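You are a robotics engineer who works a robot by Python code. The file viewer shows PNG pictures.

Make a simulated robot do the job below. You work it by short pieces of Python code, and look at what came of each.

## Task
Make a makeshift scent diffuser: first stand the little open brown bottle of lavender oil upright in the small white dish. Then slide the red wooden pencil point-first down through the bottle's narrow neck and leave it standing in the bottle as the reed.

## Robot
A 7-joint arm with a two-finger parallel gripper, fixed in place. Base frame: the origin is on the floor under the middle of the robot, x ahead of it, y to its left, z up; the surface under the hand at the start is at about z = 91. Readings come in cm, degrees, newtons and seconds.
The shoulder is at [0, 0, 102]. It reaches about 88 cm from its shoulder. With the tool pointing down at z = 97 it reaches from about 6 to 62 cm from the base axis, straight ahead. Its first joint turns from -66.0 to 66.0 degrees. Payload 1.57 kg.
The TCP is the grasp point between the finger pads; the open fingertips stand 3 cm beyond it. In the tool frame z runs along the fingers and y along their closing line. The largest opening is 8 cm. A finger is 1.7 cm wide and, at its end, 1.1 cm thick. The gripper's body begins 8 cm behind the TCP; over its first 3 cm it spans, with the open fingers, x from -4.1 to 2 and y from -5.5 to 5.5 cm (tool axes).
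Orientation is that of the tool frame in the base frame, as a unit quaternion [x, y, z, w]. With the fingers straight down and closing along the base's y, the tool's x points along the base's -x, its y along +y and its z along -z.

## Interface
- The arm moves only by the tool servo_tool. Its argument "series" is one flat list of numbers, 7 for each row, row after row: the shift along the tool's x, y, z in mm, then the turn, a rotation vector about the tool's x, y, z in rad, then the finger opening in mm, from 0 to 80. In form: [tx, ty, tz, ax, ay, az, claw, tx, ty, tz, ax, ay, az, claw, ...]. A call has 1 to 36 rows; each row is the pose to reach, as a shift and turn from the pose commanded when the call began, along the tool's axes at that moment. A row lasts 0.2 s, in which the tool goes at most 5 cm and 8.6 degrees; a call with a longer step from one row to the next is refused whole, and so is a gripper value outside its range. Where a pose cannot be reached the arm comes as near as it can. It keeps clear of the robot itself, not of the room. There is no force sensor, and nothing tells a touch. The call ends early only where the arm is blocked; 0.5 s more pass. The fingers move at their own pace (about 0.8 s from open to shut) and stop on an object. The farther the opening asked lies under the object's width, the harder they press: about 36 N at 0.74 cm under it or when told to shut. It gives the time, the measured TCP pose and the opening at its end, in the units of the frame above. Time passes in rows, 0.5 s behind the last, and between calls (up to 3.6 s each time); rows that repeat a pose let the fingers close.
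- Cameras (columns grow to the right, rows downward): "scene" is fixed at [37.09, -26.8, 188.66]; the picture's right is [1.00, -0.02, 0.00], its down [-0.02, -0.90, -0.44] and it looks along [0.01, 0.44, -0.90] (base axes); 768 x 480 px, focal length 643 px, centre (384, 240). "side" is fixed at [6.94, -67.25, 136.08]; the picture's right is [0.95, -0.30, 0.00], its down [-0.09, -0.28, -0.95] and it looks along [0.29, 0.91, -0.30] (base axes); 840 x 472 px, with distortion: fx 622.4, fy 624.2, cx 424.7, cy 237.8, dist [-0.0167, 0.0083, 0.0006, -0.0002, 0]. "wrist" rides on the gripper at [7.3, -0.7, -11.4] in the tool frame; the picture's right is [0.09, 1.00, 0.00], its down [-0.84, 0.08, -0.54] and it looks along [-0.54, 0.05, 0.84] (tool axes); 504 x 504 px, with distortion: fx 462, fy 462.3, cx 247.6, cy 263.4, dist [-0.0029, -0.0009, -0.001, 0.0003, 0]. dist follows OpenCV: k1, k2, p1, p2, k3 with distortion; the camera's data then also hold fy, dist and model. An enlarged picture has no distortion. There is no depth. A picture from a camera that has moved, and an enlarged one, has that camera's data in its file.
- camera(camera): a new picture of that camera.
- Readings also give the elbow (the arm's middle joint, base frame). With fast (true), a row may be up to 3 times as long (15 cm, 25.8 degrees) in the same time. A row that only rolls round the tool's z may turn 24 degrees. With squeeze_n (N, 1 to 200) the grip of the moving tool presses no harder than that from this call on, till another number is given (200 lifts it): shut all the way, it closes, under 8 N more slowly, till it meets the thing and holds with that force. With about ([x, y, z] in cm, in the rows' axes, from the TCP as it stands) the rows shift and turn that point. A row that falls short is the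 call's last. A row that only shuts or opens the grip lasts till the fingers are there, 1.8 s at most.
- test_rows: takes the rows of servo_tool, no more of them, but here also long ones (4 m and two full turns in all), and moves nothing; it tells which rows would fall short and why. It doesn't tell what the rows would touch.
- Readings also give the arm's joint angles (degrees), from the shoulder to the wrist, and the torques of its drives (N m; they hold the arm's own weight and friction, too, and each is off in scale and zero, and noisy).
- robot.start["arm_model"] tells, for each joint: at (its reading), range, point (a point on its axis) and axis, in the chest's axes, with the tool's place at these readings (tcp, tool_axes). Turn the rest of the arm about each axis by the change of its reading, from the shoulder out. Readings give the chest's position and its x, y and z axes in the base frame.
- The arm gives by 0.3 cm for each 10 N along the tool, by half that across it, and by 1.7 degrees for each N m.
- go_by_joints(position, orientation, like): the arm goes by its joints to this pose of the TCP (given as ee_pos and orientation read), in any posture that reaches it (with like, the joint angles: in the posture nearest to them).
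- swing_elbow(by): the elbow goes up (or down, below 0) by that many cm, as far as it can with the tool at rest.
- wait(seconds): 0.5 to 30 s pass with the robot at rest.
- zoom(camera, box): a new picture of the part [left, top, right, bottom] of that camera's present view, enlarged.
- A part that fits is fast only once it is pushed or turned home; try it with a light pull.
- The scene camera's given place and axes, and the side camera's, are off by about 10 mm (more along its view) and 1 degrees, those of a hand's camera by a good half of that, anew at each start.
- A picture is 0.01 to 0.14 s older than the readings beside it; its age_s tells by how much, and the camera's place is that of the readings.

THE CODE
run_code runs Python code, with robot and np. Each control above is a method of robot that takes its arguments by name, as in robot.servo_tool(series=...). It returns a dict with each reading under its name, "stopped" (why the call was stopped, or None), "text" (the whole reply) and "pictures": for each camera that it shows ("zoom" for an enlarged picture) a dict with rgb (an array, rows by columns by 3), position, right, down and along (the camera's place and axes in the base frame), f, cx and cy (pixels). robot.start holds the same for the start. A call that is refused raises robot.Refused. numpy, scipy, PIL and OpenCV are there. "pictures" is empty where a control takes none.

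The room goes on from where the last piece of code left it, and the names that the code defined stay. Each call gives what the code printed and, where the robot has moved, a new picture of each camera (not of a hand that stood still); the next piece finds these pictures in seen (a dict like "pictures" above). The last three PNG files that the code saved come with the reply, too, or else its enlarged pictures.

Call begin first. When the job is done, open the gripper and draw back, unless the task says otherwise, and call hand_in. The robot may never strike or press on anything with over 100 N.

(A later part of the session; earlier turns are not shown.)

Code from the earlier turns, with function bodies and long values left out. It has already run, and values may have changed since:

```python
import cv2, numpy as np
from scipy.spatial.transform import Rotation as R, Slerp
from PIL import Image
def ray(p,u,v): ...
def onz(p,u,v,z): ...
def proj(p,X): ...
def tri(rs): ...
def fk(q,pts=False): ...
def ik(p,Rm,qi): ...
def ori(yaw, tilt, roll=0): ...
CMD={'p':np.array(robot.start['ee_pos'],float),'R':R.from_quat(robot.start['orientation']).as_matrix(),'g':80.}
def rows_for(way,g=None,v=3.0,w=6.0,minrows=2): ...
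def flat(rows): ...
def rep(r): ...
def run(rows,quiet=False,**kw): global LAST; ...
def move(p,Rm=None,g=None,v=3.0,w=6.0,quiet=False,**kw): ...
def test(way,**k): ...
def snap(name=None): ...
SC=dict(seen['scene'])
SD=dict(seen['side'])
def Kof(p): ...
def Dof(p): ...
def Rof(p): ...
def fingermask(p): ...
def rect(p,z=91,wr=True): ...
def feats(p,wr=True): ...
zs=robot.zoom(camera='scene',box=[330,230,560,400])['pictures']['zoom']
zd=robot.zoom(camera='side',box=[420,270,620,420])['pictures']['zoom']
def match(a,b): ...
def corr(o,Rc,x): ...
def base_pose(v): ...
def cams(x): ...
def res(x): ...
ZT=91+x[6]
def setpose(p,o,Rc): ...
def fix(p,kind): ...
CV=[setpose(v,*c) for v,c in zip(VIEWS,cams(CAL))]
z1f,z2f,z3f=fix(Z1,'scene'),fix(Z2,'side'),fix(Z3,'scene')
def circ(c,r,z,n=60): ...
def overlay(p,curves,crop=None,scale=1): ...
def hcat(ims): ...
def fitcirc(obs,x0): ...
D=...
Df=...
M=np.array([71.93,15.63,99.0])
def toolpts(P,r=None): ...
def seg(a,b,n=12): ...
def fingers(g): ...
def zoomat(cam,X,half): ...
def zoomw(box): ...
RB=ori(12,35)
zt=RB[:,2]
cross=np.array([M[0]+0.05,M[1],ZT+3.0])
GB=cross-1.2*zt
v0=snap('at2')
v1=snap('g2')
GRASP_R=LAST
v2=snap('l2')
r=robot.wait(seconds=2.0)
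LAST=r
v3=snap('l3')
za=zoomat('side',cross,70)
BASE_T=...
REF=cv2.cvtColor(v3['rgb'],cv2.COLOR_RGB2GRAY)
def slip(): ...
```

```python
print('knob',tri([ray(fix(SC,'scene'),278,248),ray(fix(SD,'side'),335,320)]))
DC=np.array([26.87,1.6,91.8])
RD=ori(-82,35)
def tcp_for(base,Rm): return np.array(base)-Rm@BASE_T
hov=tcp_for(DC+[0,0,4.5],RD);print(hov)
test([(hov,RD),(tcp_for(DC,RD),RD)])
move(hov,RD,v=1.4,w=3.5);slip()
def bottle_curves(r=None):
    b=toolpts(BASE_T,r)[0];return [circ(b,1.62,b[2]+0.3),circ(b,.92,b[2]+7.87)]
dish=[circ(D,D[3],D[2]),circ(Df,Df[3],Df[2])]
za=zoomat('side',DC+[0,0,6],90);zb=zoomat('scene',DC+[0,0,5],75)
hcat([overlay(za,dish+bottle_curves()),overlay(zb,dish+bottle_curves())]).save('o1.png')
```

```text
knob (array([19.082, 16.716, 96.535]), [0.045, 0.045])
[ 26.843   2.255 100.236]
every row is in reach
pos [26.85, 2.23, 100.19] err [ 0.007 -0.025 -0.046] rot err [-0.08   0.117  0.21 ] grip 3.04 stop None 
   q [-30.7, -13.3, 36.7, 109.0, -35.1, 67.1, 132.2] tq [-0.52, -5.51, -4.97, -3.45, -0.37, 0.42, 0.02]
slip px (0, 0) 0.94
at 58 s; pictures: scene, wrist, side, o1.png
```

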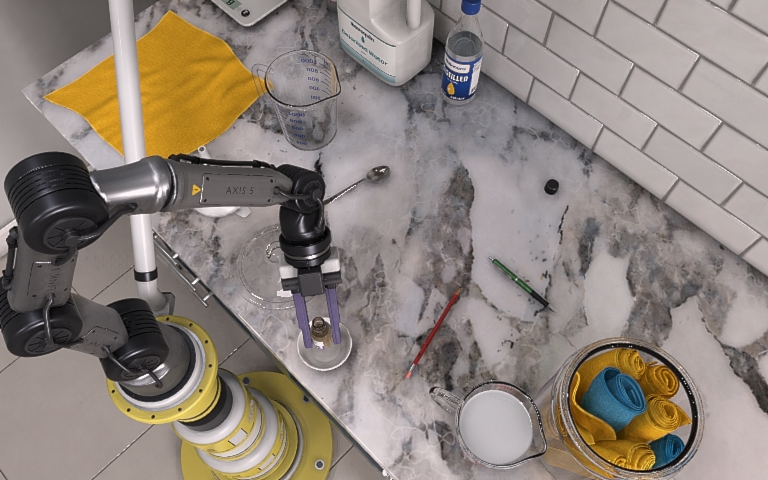

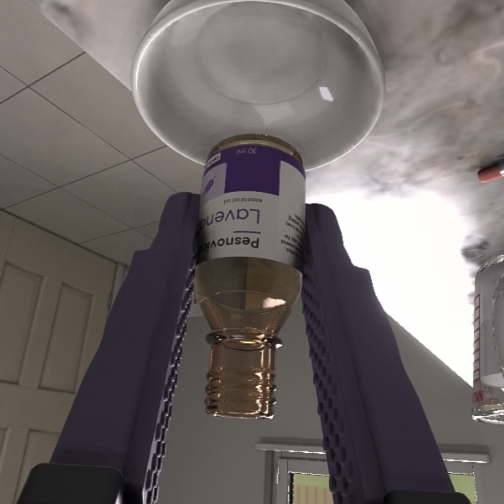

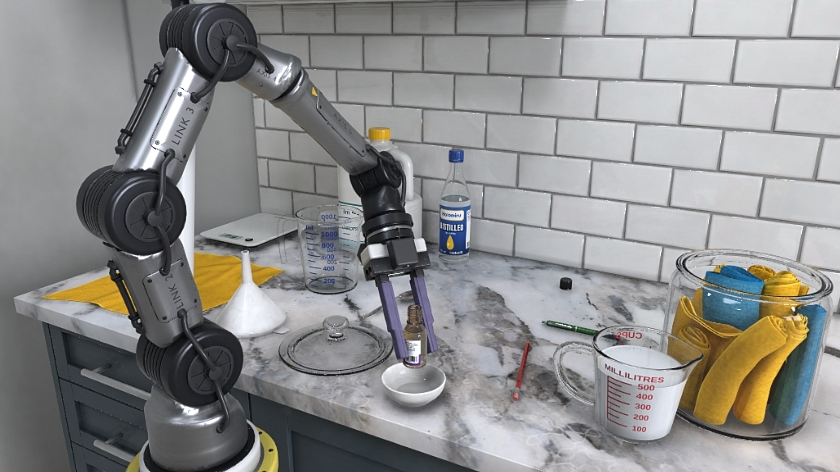

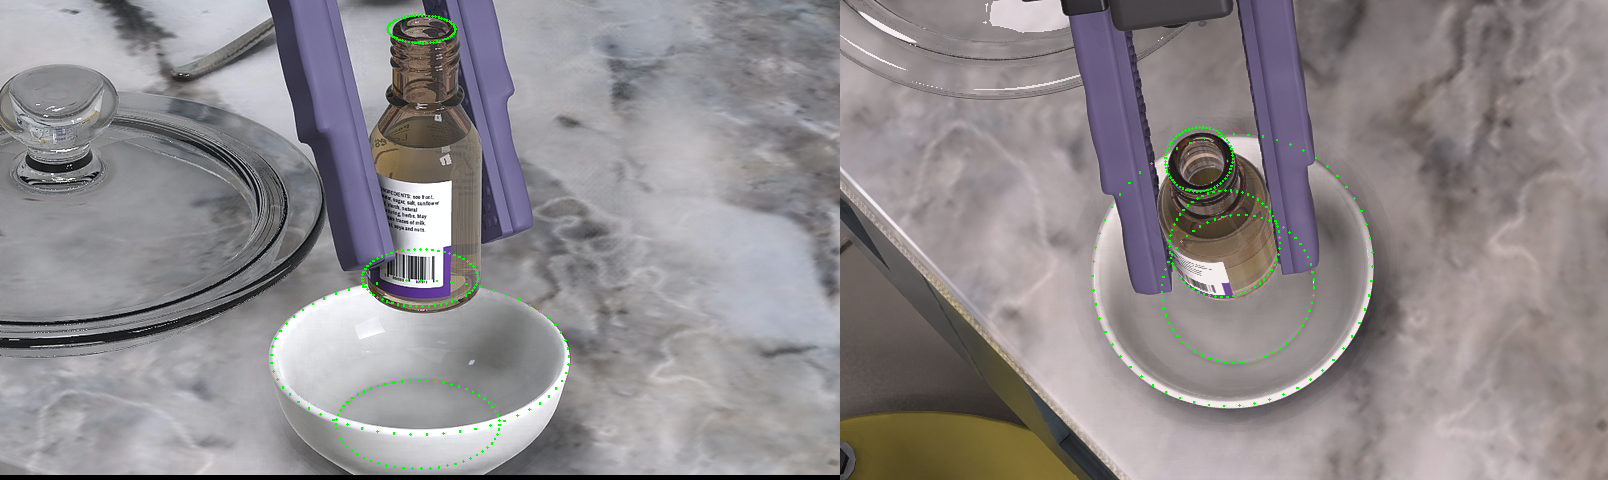

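```python
move(tcp_for([DC[0],DC[1],92.4],RD),RD,v=0.7);slip()
for z in [92.1,91.95,91.82,91.70,91.58,91.46]:
    r=move(tcp_for([DC[0],DC[1],z],RD),RD,v=0.2,quiet=True)
    tq=np.array(r['joint torques'])
    if z==92.1: tq0=tq
    print(z,round(r['ee_pos'][2]-CMD['p'][2],2),tq,'d',(tq-tq0)[1:6])
    if (tq-tq0)[1:4].sum()>1.3: break
slip()
za=zoomat('side',DC+[0,0,3.5],80);zb=zoomat('scene',DC+[0,0,3],70)
hcat([Image.fromarray(za['rgb']),Image.fromarray(zb['rgb'])]).save('o1.png')
```

```text
pos [26.8, 2.31, 96.34] err [-0.043  0.055  0.004] rot err [-0.076  0.069  0.056] grip 3.04 stop None 
   q [-30.8, -11.1, 41.1, 109.7, -37.1, 61.4, 137.0] tq [-0.24, -5.68, -5.28, -3.34, -0.37, 0.33, -0.02]
slip px (0, 0) 0.92
92.1 -0.01 [-0.28 -5.36 -5.22 -3.17 -0.42  0.39  0.01] d [0. 0. 0. 0. 0.]
91.95 0.14 [-0.41 -5.07 -5.24 -3.23 -0.27  0.37 -0.01] d [ 0.29 -0.02 -0.06  0.15 -0.02]
91.82 0.26 [-0.69 -3.34 -3.86 -2.95 -0.06 -0.33  0.04] d [ 2.02  1.36  0.22  0.36 -0.72]
slip px (0, 0) 0.92
at 62 s; pictures: scene, wrist, side, o1.png
```

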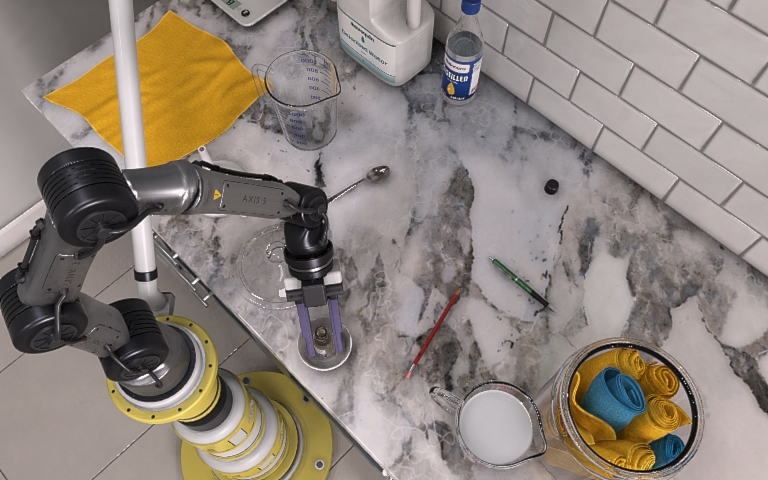

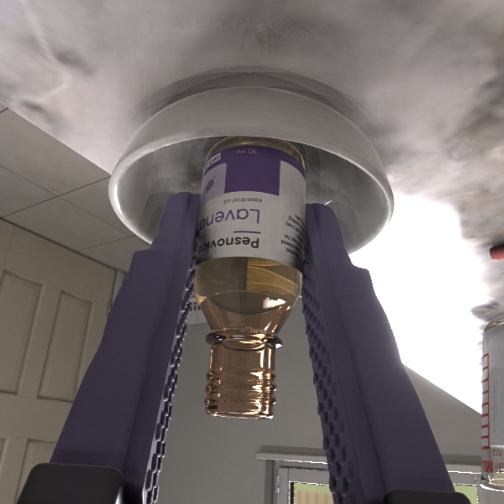

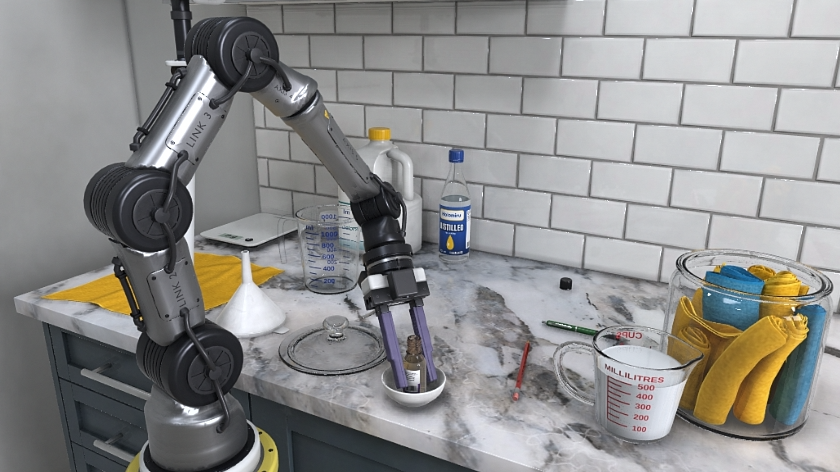

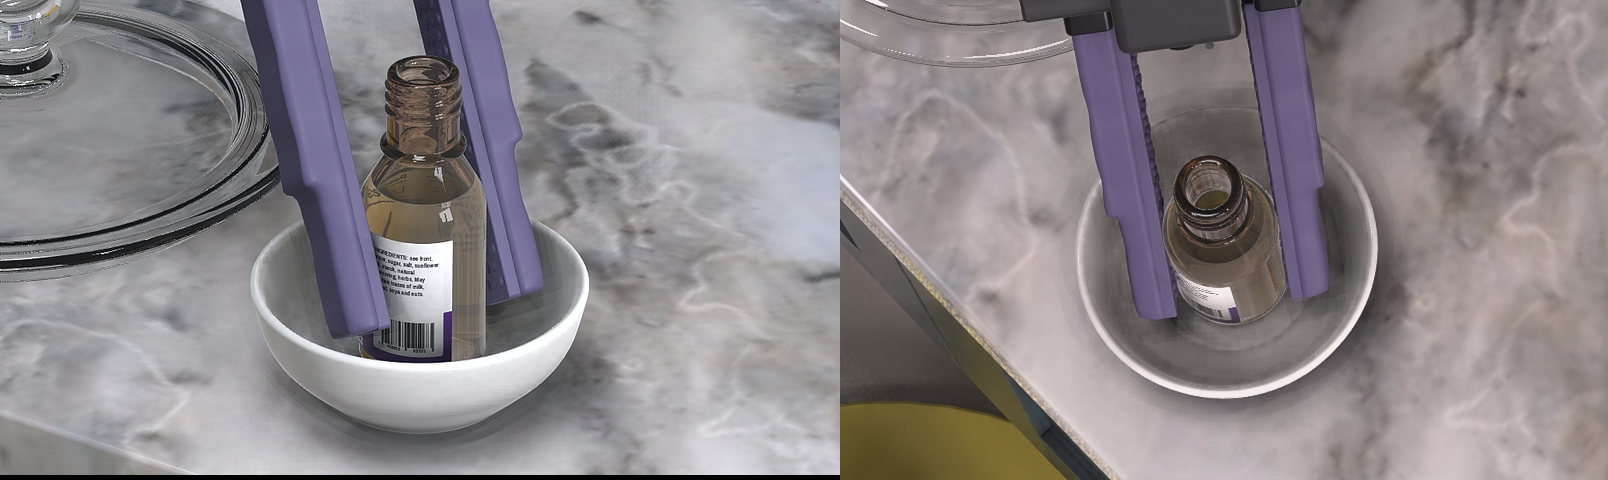

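```python
move(tcp_for([DC[0],DC[1],91.97],RD),RD,v=0.2)
p=CMD['p'].copy()
run([(p,RD,g) for g in (26.,30.,34.,38.,38.,38.)])
slip()
za=zoomat('side',DC+[0,0,3.5],80);zb=zoomat('scene',DC+[0,0,3],70)
hcat([Image.fromarray(za['rgb']),Image.fromarray(zb['rgb'])]).save('o1.png')
```

```text
pos [26.87, 2.36, 96.03] err [0.027 0.105 0.124] rot err [-0.102  0.091  0.138] grip 3.04 stop None 
   q [-30.7, -10.8, 41.5, 109.6, -37.4, 60.8, 137.4] tq [0.17, -6.17, -5.45, -2.82, -0.26, 0.31, -0.06]
pos [26.87, 2.36, 96.03] err [0.027 0.105 0.124] rot err [0.003 0.045 0.236] grip 3.85 stop None 
   q [-30.7, -10.8, 41.5, 109.7, -37.4, 60.8, 137.4] tq [-0.25, -5.45, -5.0, -3.12, -0.33, 0.37, 0.0]
slip px (0, 0) 0.91
at 64 s; pictures: scene, wrist, side, o1.png
```

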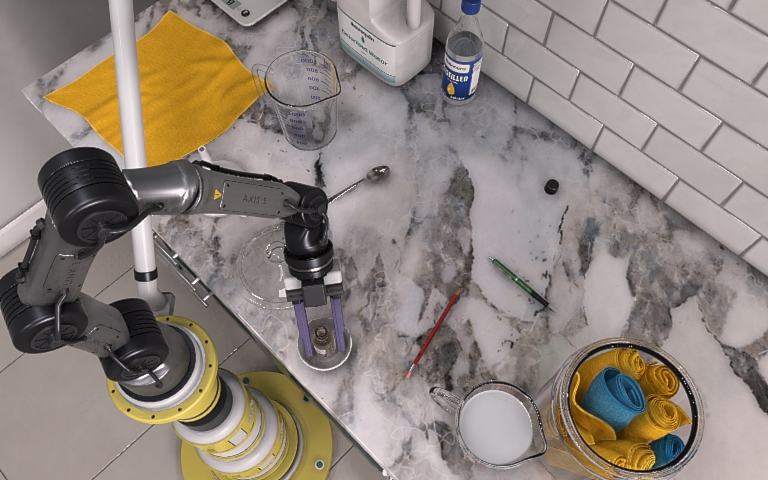

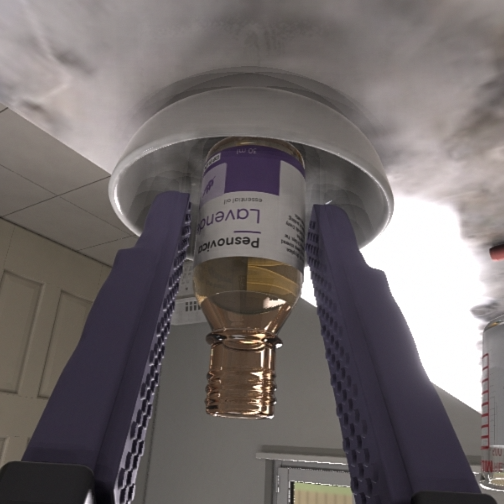

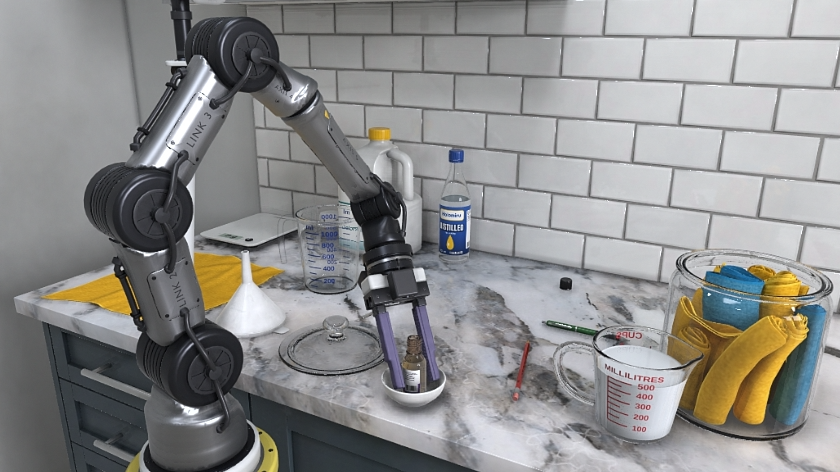

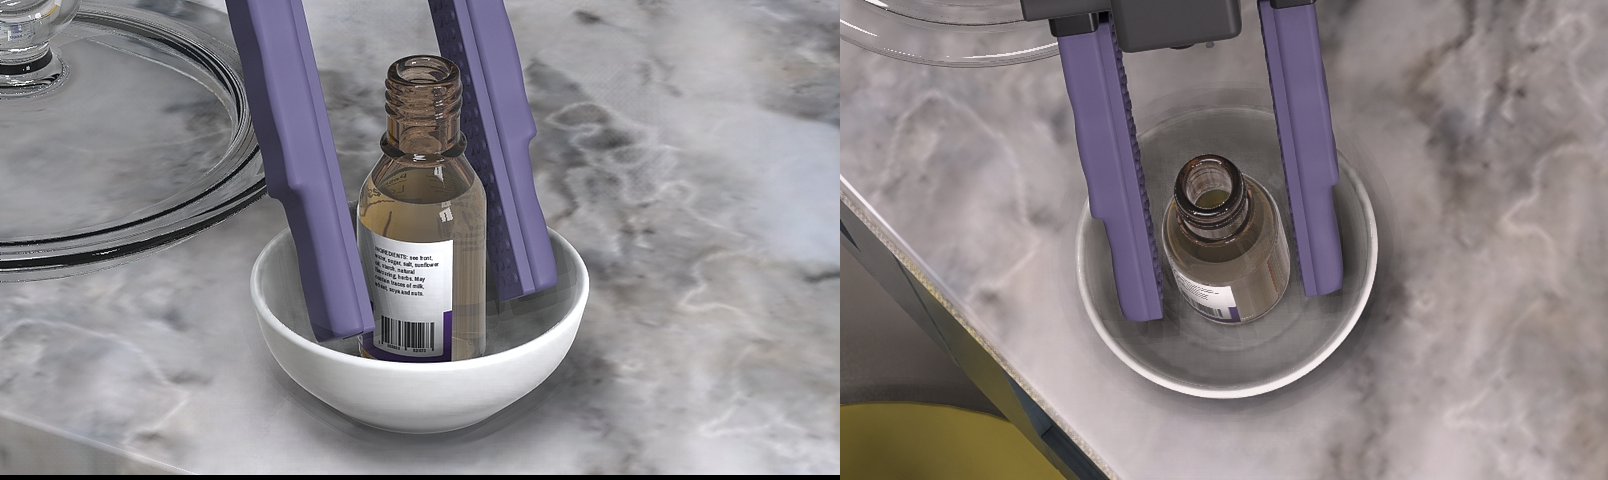

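```python
p=CMD['p'].copy()
move(p+[0,0,2.5],RD,v=0.7)
move(p+[0,0,5],RD,g=60,v=1.0)
move(p+[0,0,11],RD,g=80,v=1.5)
vb1=fix(snap('b1'),'wrist')
move([28,5,108],ori(-40,0),v=2.5,w=5)
vb2=fix(snap('b2'),'wrist')
move([28,2,108],ori(0,-20),v=2.5,w=5)
vb3=fix(snap('b3'),'wrist')
hcat([Image.fromarray(v['rgb']) for v in (vb1,vb2,vb3)]).save('o1.png')
```

```text
pos [26.9, 2.21, 98.43] err [ 0.057 -0.045  0.024] rot err [0.003 0.045 0.236] grip 3.85 stop None 
   q [-30.6, -12.4, 38.9, 109.4, -36.0, 64.2, 134.3] tq [-0.26, -5.3, -5.22, -3.5, -0.35, 0.42, -0.01]
pos [26.64, 2.25, 100.85] err [-0.203 -0.005 -0.056] rot err [0.003 0.045 0.236] grip 6.03 stop None 
   q [-30.6, -13.8, 36.1, 108.7, -34.8, 68.2, 131.3] tq [-0.43, -4.41, -5.14, -3.89, -0.36, 0.4, -0.04]
pos [26.84, 2.15, 106.79] err [-0.003 -0.105 -0.116] rot err [0.183 0.034 0.157] grip 8.02 stop None 
   q [-30.6, -15.5, 30.0, 105.3, -32.8, 77.4, 124.7] tq [-0.08, -3.76, -4.89, -4.15, -0.49, 0.32, -0.01]
pos [28.01, 4.92, 108.07] err [ 0.01 -0.08  0.07] rot err [-0.215  0.078 -0.24 ] grip 8.02 stop None 
   q [-10.3, -16.0, 23.8, 102.8, -0.2, 69.4, 50.6] tq [-0.19, -4.01, -4.96, -4.56, 0.07, 0.06, -0.02]
pos [27.83, 2.21, 107.93] err [-0.17  0.21 -0.07] rot err [-0.113  0.036  0.02 ] grip 8.02 stop None 
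   q [-3.4, -3.0, 21.6, 93.5, 1.0, 87.9, 3.2] tq [0.18, -6.93, -5.13, -3.76, 0.1, 0.26, 0.03]
at 75 s; pictures: scene, wrist, side, o1.png
```

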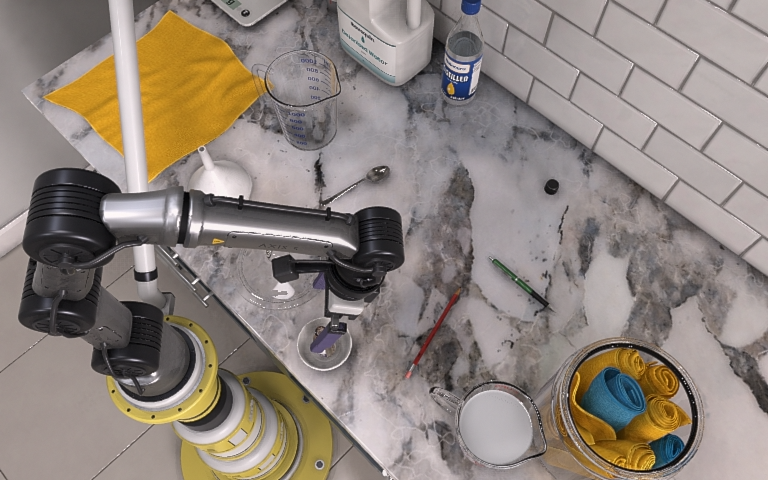

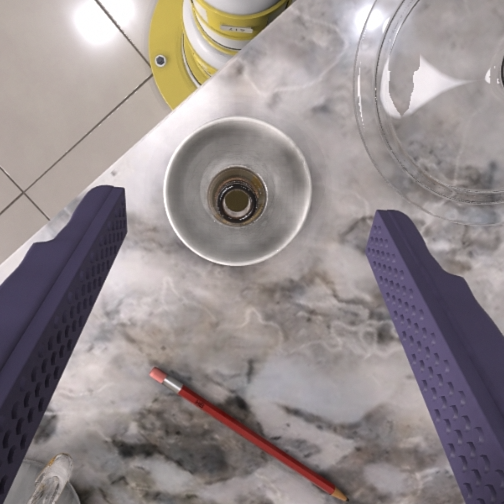

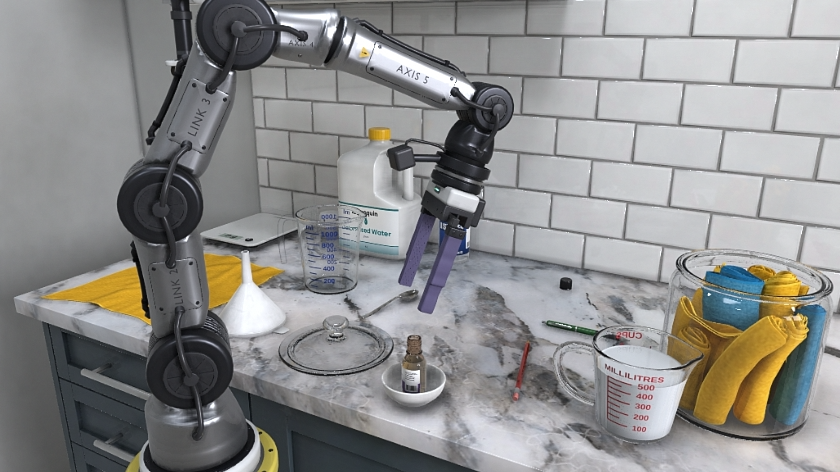

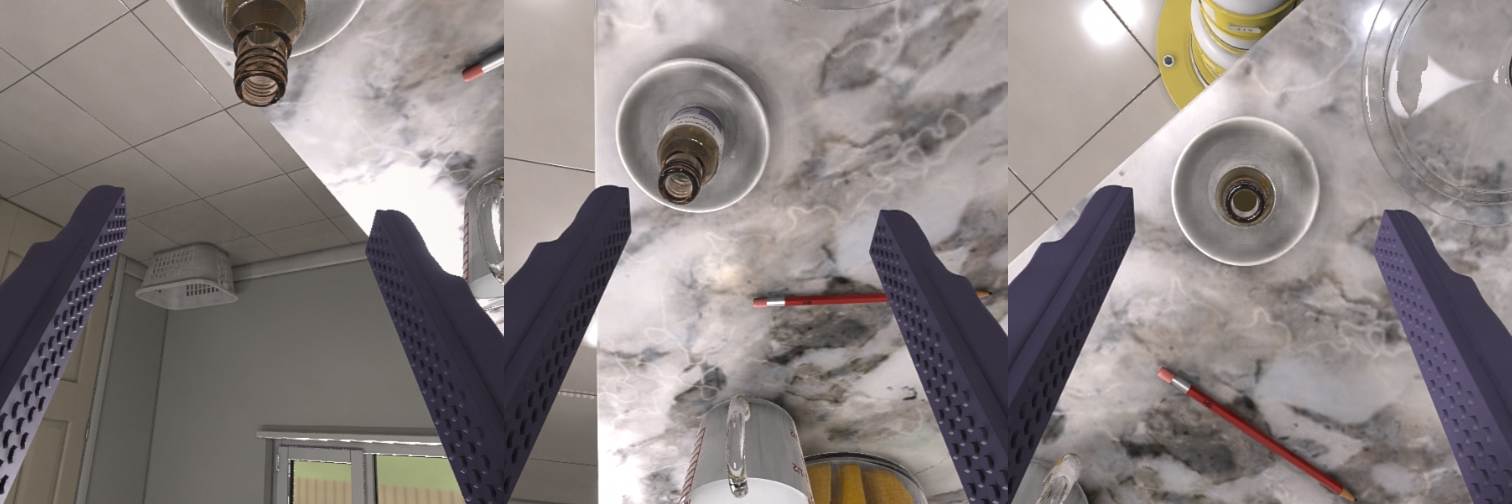

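```python
w1=zoomw([195,160,279,244])
za=zoomat('side',DC+[0,0,5],70)
hcat([Image.fromarray(w1['rgb']),Image.fromarray(za['rgb'])]).save('o1.png')
print('mouth',tri([ray(vb1,260,89),ray(vb2,175,186),ray(vb3,237,205)]))
print('tip',tri([ray(z3f,682,63),ray(CV[1],278,239),ray(CV[2],155.5,261),ray(CV[3],294,302),ray(CV[6],290,269.5)]))
print('eraser',tri([ray(z3f,484,398),ray(CV[1],97,116),ray(CV[3],79,381),ray(CV[6],74,41),ray(CV[4],123,370)]))
zdf=fix(zd,'side');zsf=fix(zs,'scene')
print('handle outer',tri([ray(zdf,523,285),ray(zsf,342,450)]))
print('handle top',tri([ray(zdf,590,226),ray(vb2,235,420)]))
for t in (12,):
  for y in (58,75,90,105,120,-60,-90):
    for z in (113,103):
        p=np.array([26.9+2.3*np.cos(np.radians(y)),1.6+2.3*np.sin(np.radians(y)),z]);best=[]
        for qi in ([-30,20,20,90,60,90,-60],[-30,20,20,90,-60,90,60],[-30,20,20,90,0,100,-30],[30,20,20,90,0,100,30]):
            q,e=ik(p,ori(y,t-90),np.array(qi,float));best.append((round(e,2),tuple(q.round())))
        print(t,y,z,sorted(best)[0][0],np.array(sorted(best)[0][1]))
```

```text
mouth (array([26.901,  1.671, 99.914]), [0.075, 0.085, 0.091])
tip (array([48.676, 11.761, 91.664]), [0.119, 0.145, 0.067, 0.025, 0.053])
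eraser (array([39.478, -3.134, 91.61 ]), [0.143, 0.062, 0.152, 0.183, 0.076])
handle outer (array([42.536, -6.683, 98.623]), [0.023, 0.023])
handle top (array([44.019, -6.721, 99.61 ]), [1.741, 1.741])
12 58 113 3.34 [-30.  30.  -9. 108. -35. 115. -27.]
12 58 103 0.0 [-29.  28.  22.  91. -31. 113. -20.]
12 75 113 0.36 [-37.  28.  -9. 113. -43. 115. -31.]
12 75 103 0.0 [-37.  22.  25.  98. -39. 106. -22.]
12 90 113 0.0 [-43.   8.  19. 105. -49. 111. -35.]
12 90 103 0.0 [-43.  15.  29. 105. -46. 100. -22.]
12 105 113 0.0 [-50.   1.  21. 114. -56. 104. -36.]
12 105 103 0.0 [-50.   8.  33. 113. -54.  94. -21.]
12 120 113 0.0 [-56.  -8.  24. 122. -62.  98. -37.]
12 120 103 0.0 [-56.  -1.  38. 120. -62.  88. -20.]
12 -60 113 1.88 [ 27.  29.  -9. 110.  39. 115.  29.]
12 -60 103 0.0 [ 26.  25.  23.  94.  35. 109.  21.]
12 -90 113 0.0 [ 40.   5.  20. 109.  52. 108.  35.]
12 -90 103 0.0 [ 40.  12.  31. 108.  49.  97.  22.]
at 75 s; pictures: o1.png
```

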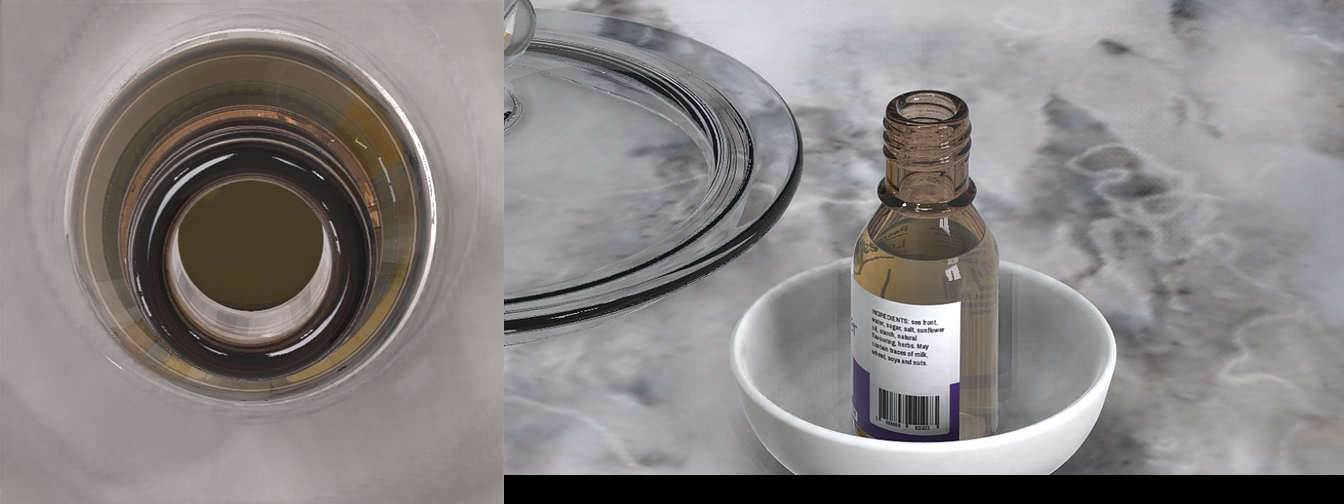

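```python
MO=np.array([26.9,1.67,99.91])
PT_,PE_=np.array([48.68,11.76,91.63]),np.array([39.48,-3.13,91.63])
pd=(PT_-PE_)/np.linalg.norm(PT_-PE_);hd=np.degrees(np.arctan2(pd[1],pd[0]))
RP=ori(hd,15)
gp=PT_-10.2*pd
GP=gp-RP@np.array([0.1,0,2.45]);print(hd,gp,GP)
move([38,4,108],ori(30,0),g=40,v=2.5,w=5)
move(GP+[0,0,5],RP,g=28,v=2,w=5)
v=fix(snap('p1'),'wrist')
overlay(v,[seg(PT_,PE_,40)],scale=2).save('o1.png')
```

```text
58.2895597570598 [43.319  3.083 91.63 ] [43.036  2.625 94.022]
pos [37.96, 4.06, 107.99] err [-0.04  0.06 -0.01] rot err [-0.    -0.     0.128] grip 4.03 stop None 
   q [-6.1, 0.5, 21.4, 86.5, 0.0, 71.5, -24.1] tq [0.01, -8.34, -5.73, -4.22, 0.04, 0.06, 0.04]
pos [43.01, 2.6, 99.08] err [-0.026 -0.025  0.058] rot err [-0.004 -0.131 -0.004] grip 2.79 stop None 
   q [3.2, 4.1, 30.5, 88.9, 17.1, 50.4, -71.7] tq [-0.57, -8.49, -6.01, -4.31, 0.16, -0.15, -0.02]
at 80 s; pictures: scene, wrist, side, o1.png
```

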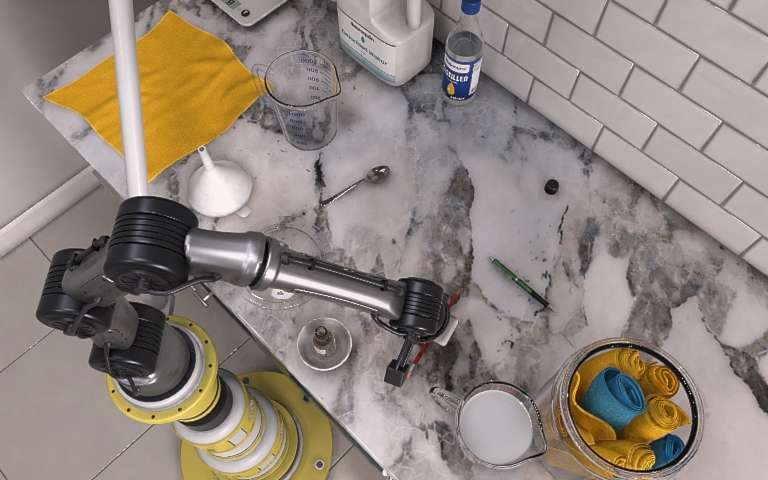

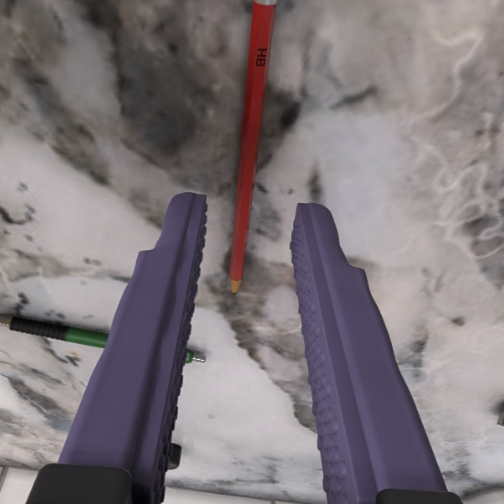

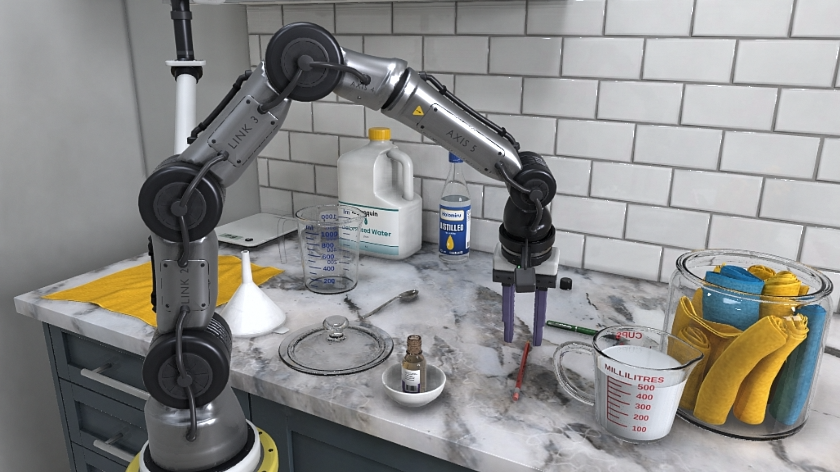

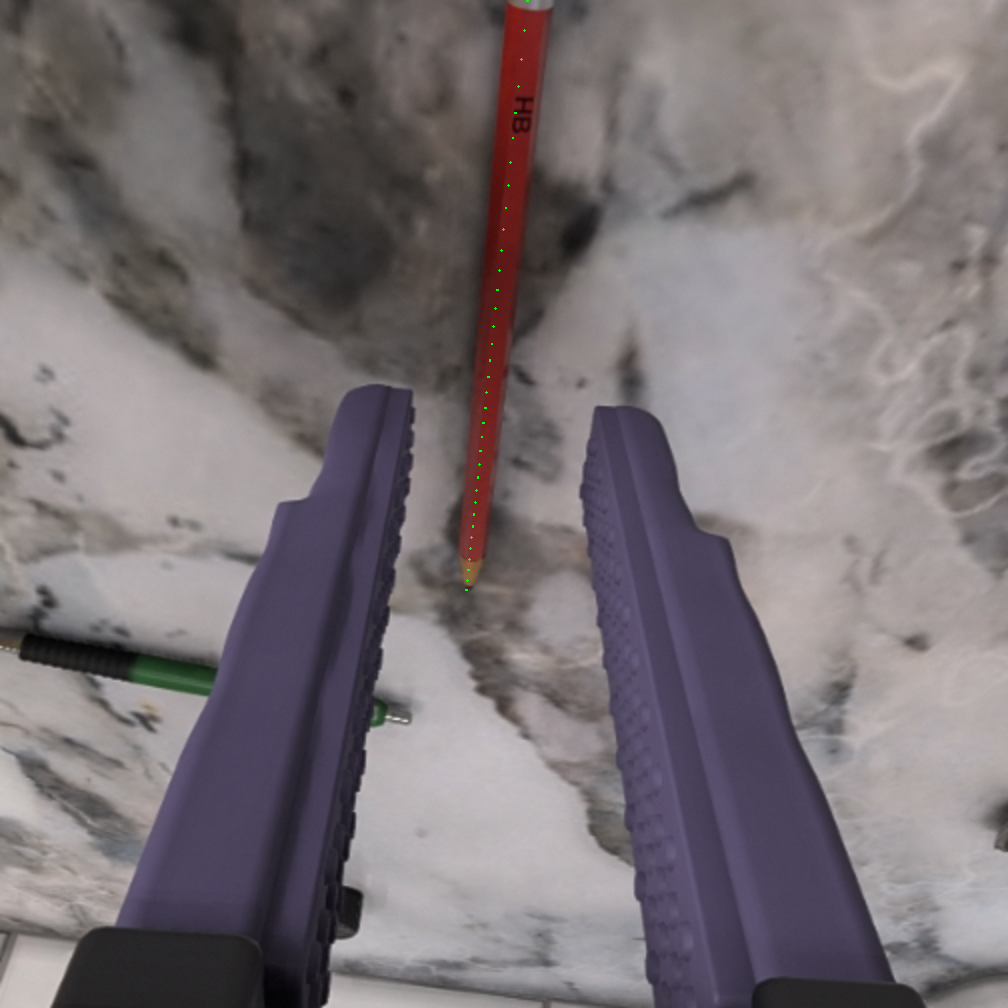

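```python
GP[:2]+=np.array([-0.03,0.02])
r=move([GP[0],GP[1],95.0],RP,g=20,v=0.8)
for z in [94.7,94.55,94.42,94.3,94.18,94.06,93.94]:
    r=move([GP[0],GP[1],z],RP,v=0.2,quiet=True)
    tq=np.array(r['joint torques'])
    if z==94.7: tq0=tq
    print(z,r['ee_pos'],tq,'d',(tq-tq0)[1:6])
    if (tq-tq0)[1:4].sum()>1.8: break
za=zoomat('side',gp,70);Image.fromarray(za['rgb']).save('o1.png')
```

```text
pos [42.87, 2.63, 95.07] err [-0.136 -0.015  0.07 ] rot err [-0.004 -0.131 -0.004] grip 2.0 stop None 
   q [3.2, 5.7, 33.9, 90.2, 19.0, 44.3, -74.4] tq [-0.42, -8.8, -6.02, -3.9, 0.21, -0.16, -0.03]
94.7 [42.97, 2.66, 94.75] [-0.36 -9.26 -6.27 -3.86  0.21 -0.14 -0.04] d [0. 0. 0. 0. 0.]
94.55 [43.13, 2.66, 94.55] [ -0.27 -10.07  -6.22  -3.78   0.21  -0.14  -0.04] d [-0.81  0.05  0.08  0.    0.  ]
94.42 [42.96, 2.7, 94.4] [-0.19 -9.3  -6.29 -4.    0.2  -0.1  -0.05] d [-0.04 -0.02 -0.14 -0.01  0.04]
94.3 [42.96, 2.63, 94.26] [-0.18 -9.29 -6.12 -3.85  0.22 -0.13 -0.05] d [-0.03  0.15  0.01  0.01  0.01]
94.18 [43.03, 2.74, 94.26] [-0.23 -9.31 -6.18 -3.94  0.24 -0.14 -0.04] d [-0.05  0.09 -0.08  0.03  0.  ]
94.06 [42.99, 2.55, 94.14] [-0.12 -7.93 -5.58 -3.65  0.14 -0.18 -0.05] d [ 1.33  0.69  0.21 -0.07 -0.04]
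at 86 s; pictures: scene, wrist, side, o1.png
```

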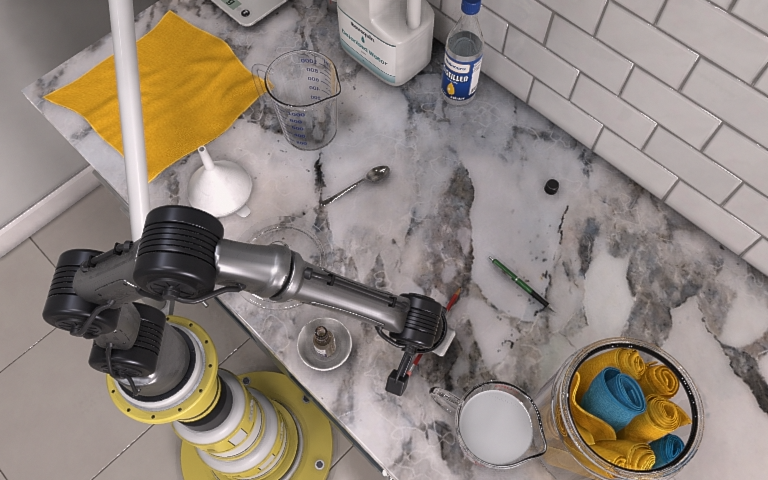

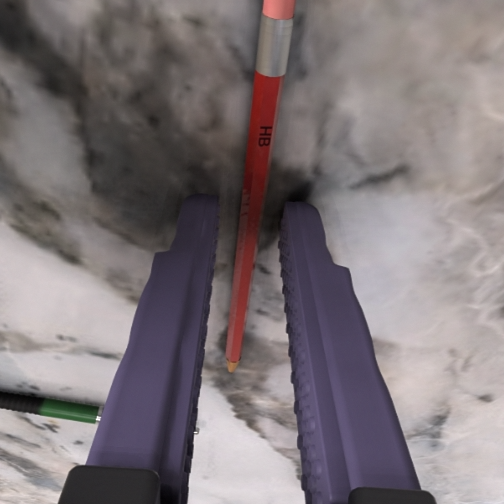

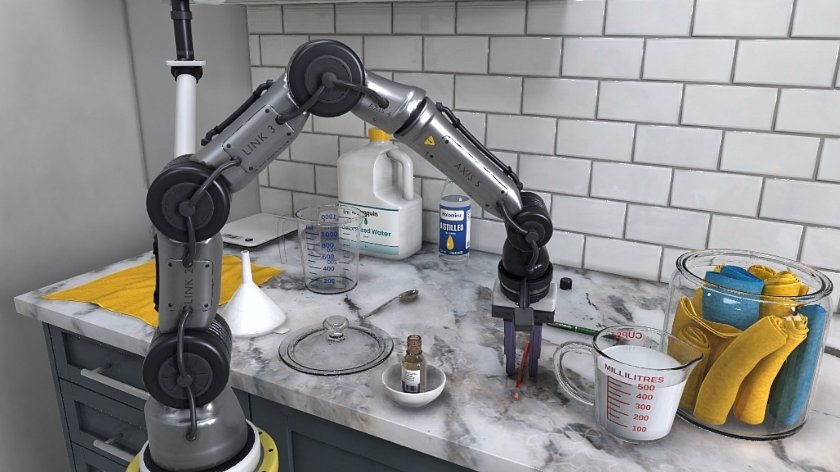

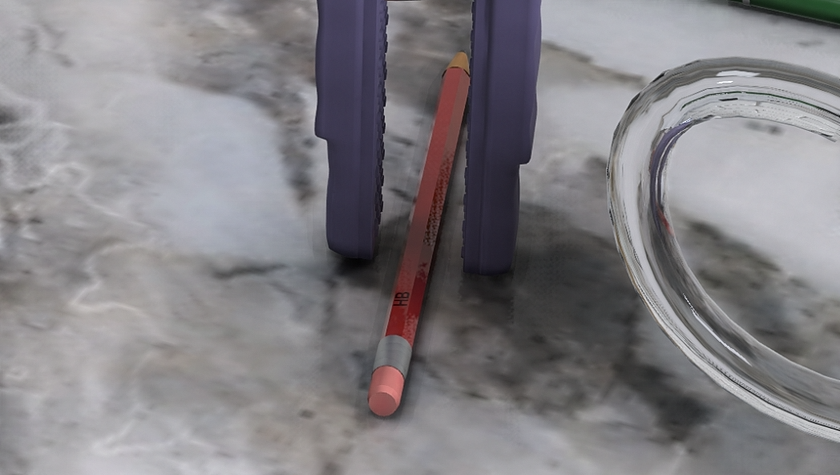

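```python
p=np.array([GP[0],GP[1],94.18])
move(p,RP,v=0.2)
run([(p,RP,g) for g in (15.,11.,8.,5.,2.,0.,0.,0.)]);PG_R=LAST
v1=snap('pg')
move(p+[0,0,0.8],RP,v=0.3)
v2=snap('pl')
r=robot.wait(seconds=1.5);LAST=r
v3=snap('pl2')
hcat([Image.fromarray(v['rgb']).crop((150,0,350,400)).resize((400,800),Image.BICUBIC) for v in (v1,v2,v3)]).save('o1.png')
za=zoomat('side',gp,70);Image.fromarray(za['rgb']).save('o2.png')
```

```text
pos [42.98, 2.55, 94.14] err [-0.026 -0.095 -0.04 ] rot err [-0.059 -0.031  0.003] grip 2.01 stop None 
   q [3.2, 6.3, 34.6, 90.2, 19.4, 43.1, -75.0] tq [-0.35, -9.36, -6.16, -3.61, 0.14, -0.14, 0.0]
pos [42.97, 2.55, 94.14] err [-0.036 -0.095 -0.04 ] rot err [-0.059 -0.031  0.003] grip 0.63 stop None 
   q [3.2, 6.3, 34.6, 90.2, 19.4, 43.1, -75.0] tq [-0.41, -9.6, -6.34, -3.74, 0.16, -0.06, 0.0]
pos [43.02, 2.69, 94.91] err [ 0.014  0.045 -0.07 ] rot err [-0.059 -0.031  0.003] grip 0.63 stop None 
   q [3.1, 5.9, 34.0, 90.1, 19.0, 44.3, -74.4] tq [-0.26, -9.65, -6.53, -4.16, 0.12, 0.0, 0.02]
at 91 s; pictures: scene, wrist, side, o1.png, o2.png
```

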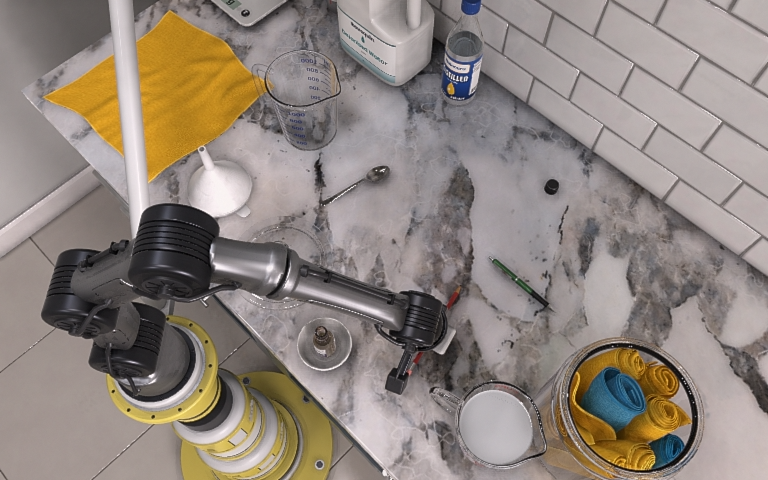

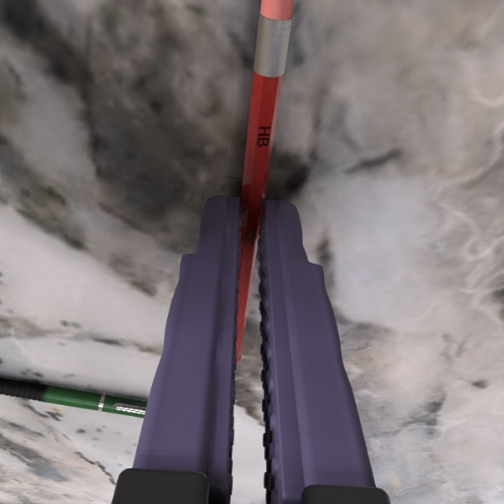

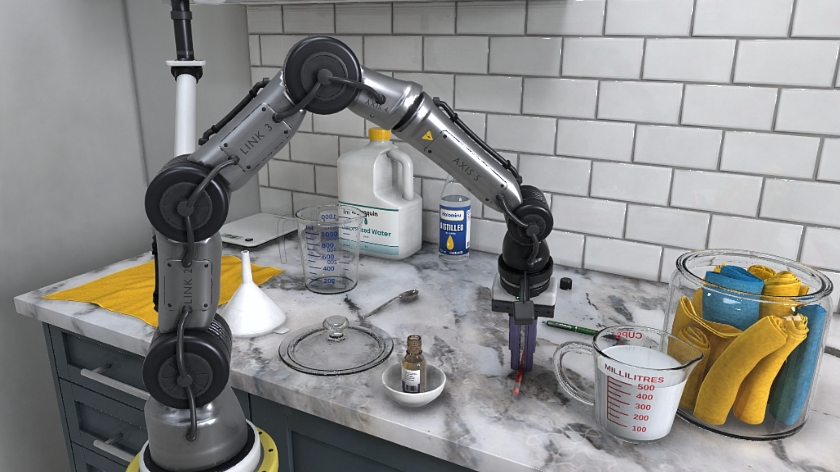

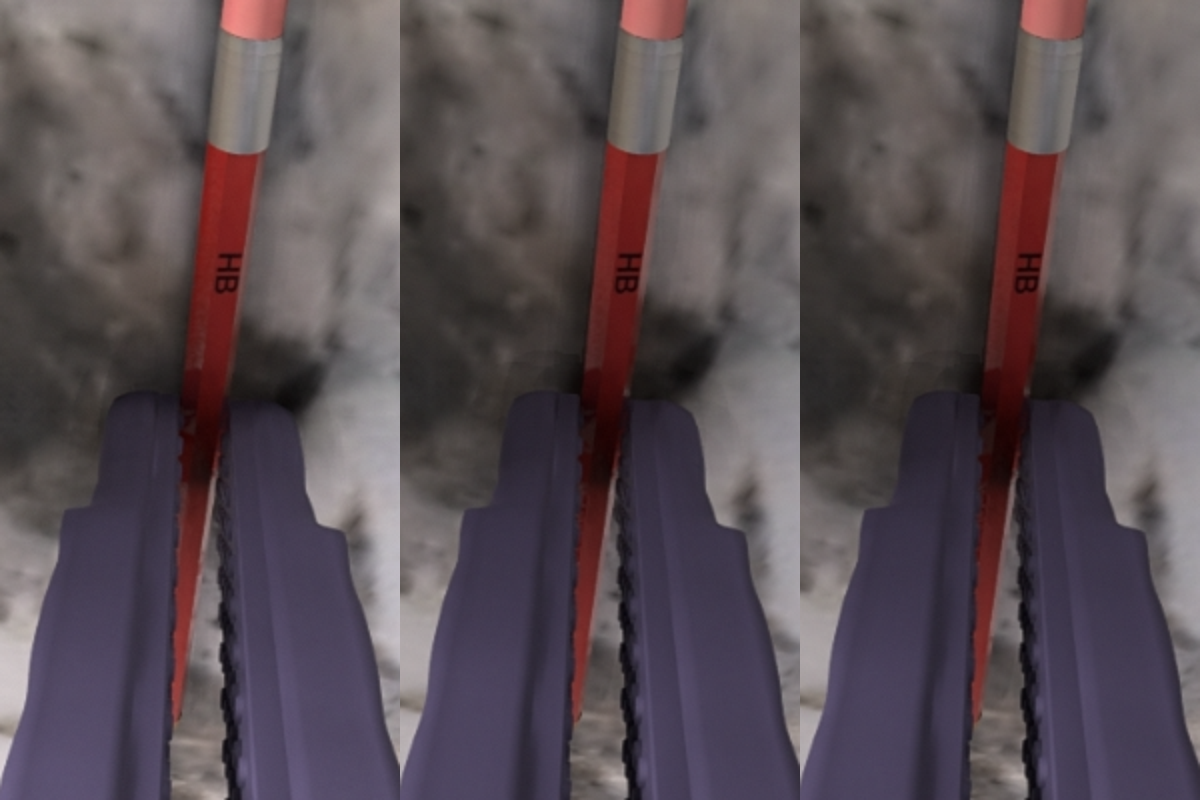

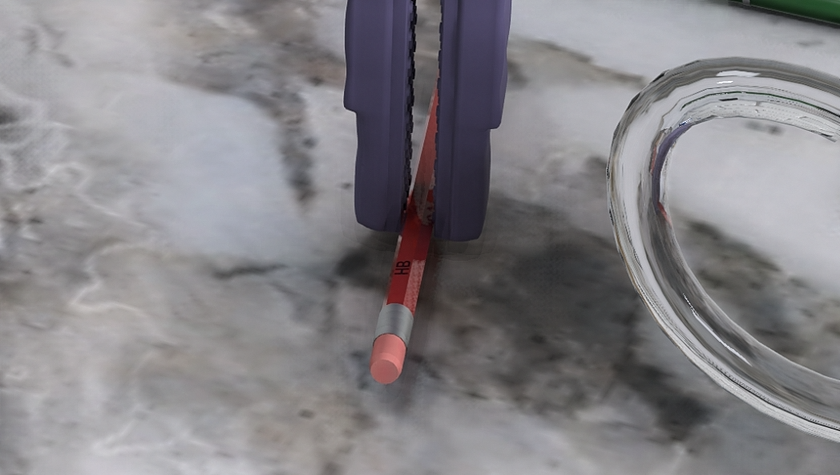

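```python
Rg=R.from_quat(PG_R['orientation']).as_matrix();pg=np.array(PG_R['ee_pos'])
TIP_T=Rg.T@(PT_-pg);END_T=Rg.T@(PE_-pg);print(TIP_T,END_T)
RI=ori(102,-75)
way=[(np.array([43,3,104.]),RP),(np.array([38,6,111.]),ori(80,-25)),(np.array([33,4,114.]),RI)]
q=np.array(LAST['joint angles'])
for k,(pp,Rm,g) in enumerate(rows_for(way)):
    q,e=ik(pp,Rm,q)
    if k%3==0: print(q.round(),round(e,2),'tip',pp+Rm@TIP_T,'wrist',fk(q,True)[1][5])
test(way)
```

```text
[-9.821 -0.015  5.223] [ 7.089 -0.014  0.703]
[  3.   6.  33.  90.  18.  46. -74.] 0.0 tip [48.715 11.895 93.414] wrist [ 39.999  -2.182 117.266]
[  3.   3.  27.  86.  16.  57. -69.] 0.0 tip [ 48.71   12.175 100.558] wrist [ 39.994  -1.901 124.409]
[  1.   3.  25.  85.  12.  60. -66.] 0.0 tip [ 48.039  12.449 101.464] wrist [ 40.139  -0.671 126.13 ]
[ -6.   5.  22.  82.  -1.  69. -60.] 0.0 tip [ 45.214  13.055 101.41 ] wrist [ 40.486   4.415 128.722]
[-15.   7.  19.  79. -14.  81. -56.] 0.0 tip [ 41.688  13.044 101.647] wrist [ 40.268  10.766 130.557]
[-20.   8.  18.  78. -21.  89. -56.] 0.0 tip [ 39.366  12.635 102.07 ] wrist [ 39.686  14.87  131.016]
[-22.   8.  18.  78. -24.  90. -56.] 0.0 tip [ 38.78   12.061 101.973] wrist [ 39.135  16.082 130.724]
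[-28.   7.  20.  82. -34.  93. -53.] 0.0 tip [ 37.192   9.635 101.603] wrist [ 36.854  19.491 128.911]
[-34.   6.  23.  87. -46.  97. -50.] 0.0 tip [ 35.355   6.098 101.78 ] wrist [ 33.374  22.907 125.371]
[-39.   4.  26.  93. -56. 101. -47.] 0.0 tip [ 34.025   2.904 102.611] wrist [ 30.039  24.582 121.509]
[-41.   3.  27.  96. -60. 103. -46.] 0.0 tip [ 33.535   1.554 103.162] wrist [ 28.561  24.881 119.718]
every row is in reach
at 91 s; pictures: scene, wrist, side
```

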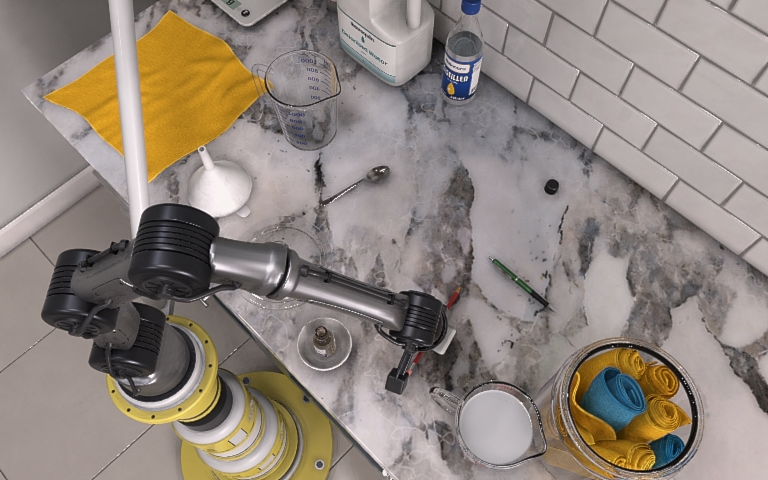

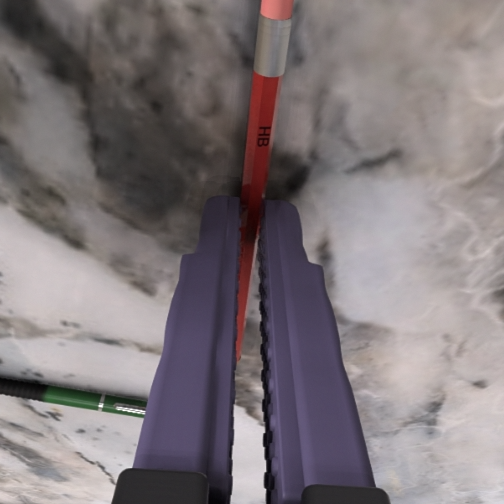

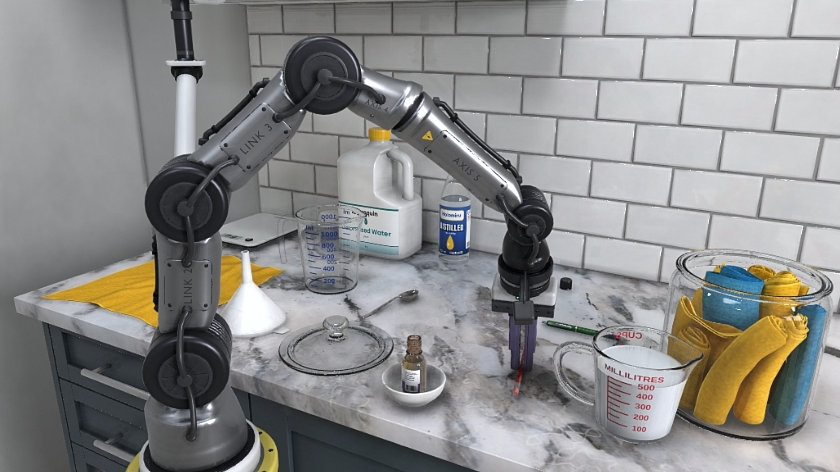

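```python
for pp,Rm in way: move(pp,Rm,v=1.8,w=4.5)
def pencil_now(): return toolpts(np.array([TIP_T,END_T]))
tp,en=pencil_now()
za=zoomat('side',(tp+en)/2,150);zb=zoomat('scene',(tp+en)/2,70)
hcat([overlay(za,[seg(tp,en,15)]),overlay(zb,[seg(tp,en,15)])]).save('o1.png')
```

```text
pos [42.94, 3.01, 103.97] err [-0.06  0.01 -0.03] rot err [-0.046 -0.024 -0.096] grip 0.63 stop None 
   q [2.7, 3.0, 26.3, 86.2, 15.5, 58.1, -68.4] tq [-0.43, -8.63, -6.22, -4.66, 0.18, -0.06, 0.0]
pos [38.01, 6.03, 110.95] err [ 0.01  0.03 -0.05] rot err [ 0.161 -0.018 -0.136] grip 0.63 stop None 
   q [-21.0, 8.7, 17.9, 78.0, -21.1, 89.0, -56.0] tq [-0.3, -9.72, -5.74, -4.07, -0.41, 0.24, -0.03]
pos [32.98, 4.07, 114.1] err [-0.02  0.07  0.1 ] rot err [ 0.129  0.064 -0.068] grip 0.63 stop None 
   q [-41.1, 3.8, 26.7, 96.6, -59.7, 102.7, -45.6] tq [0.25, -7.97, -5.36, -3.23, -0.73, 0.54, 0.02]
at 100 s; pictures: scene, wrist, side, o1.png
```

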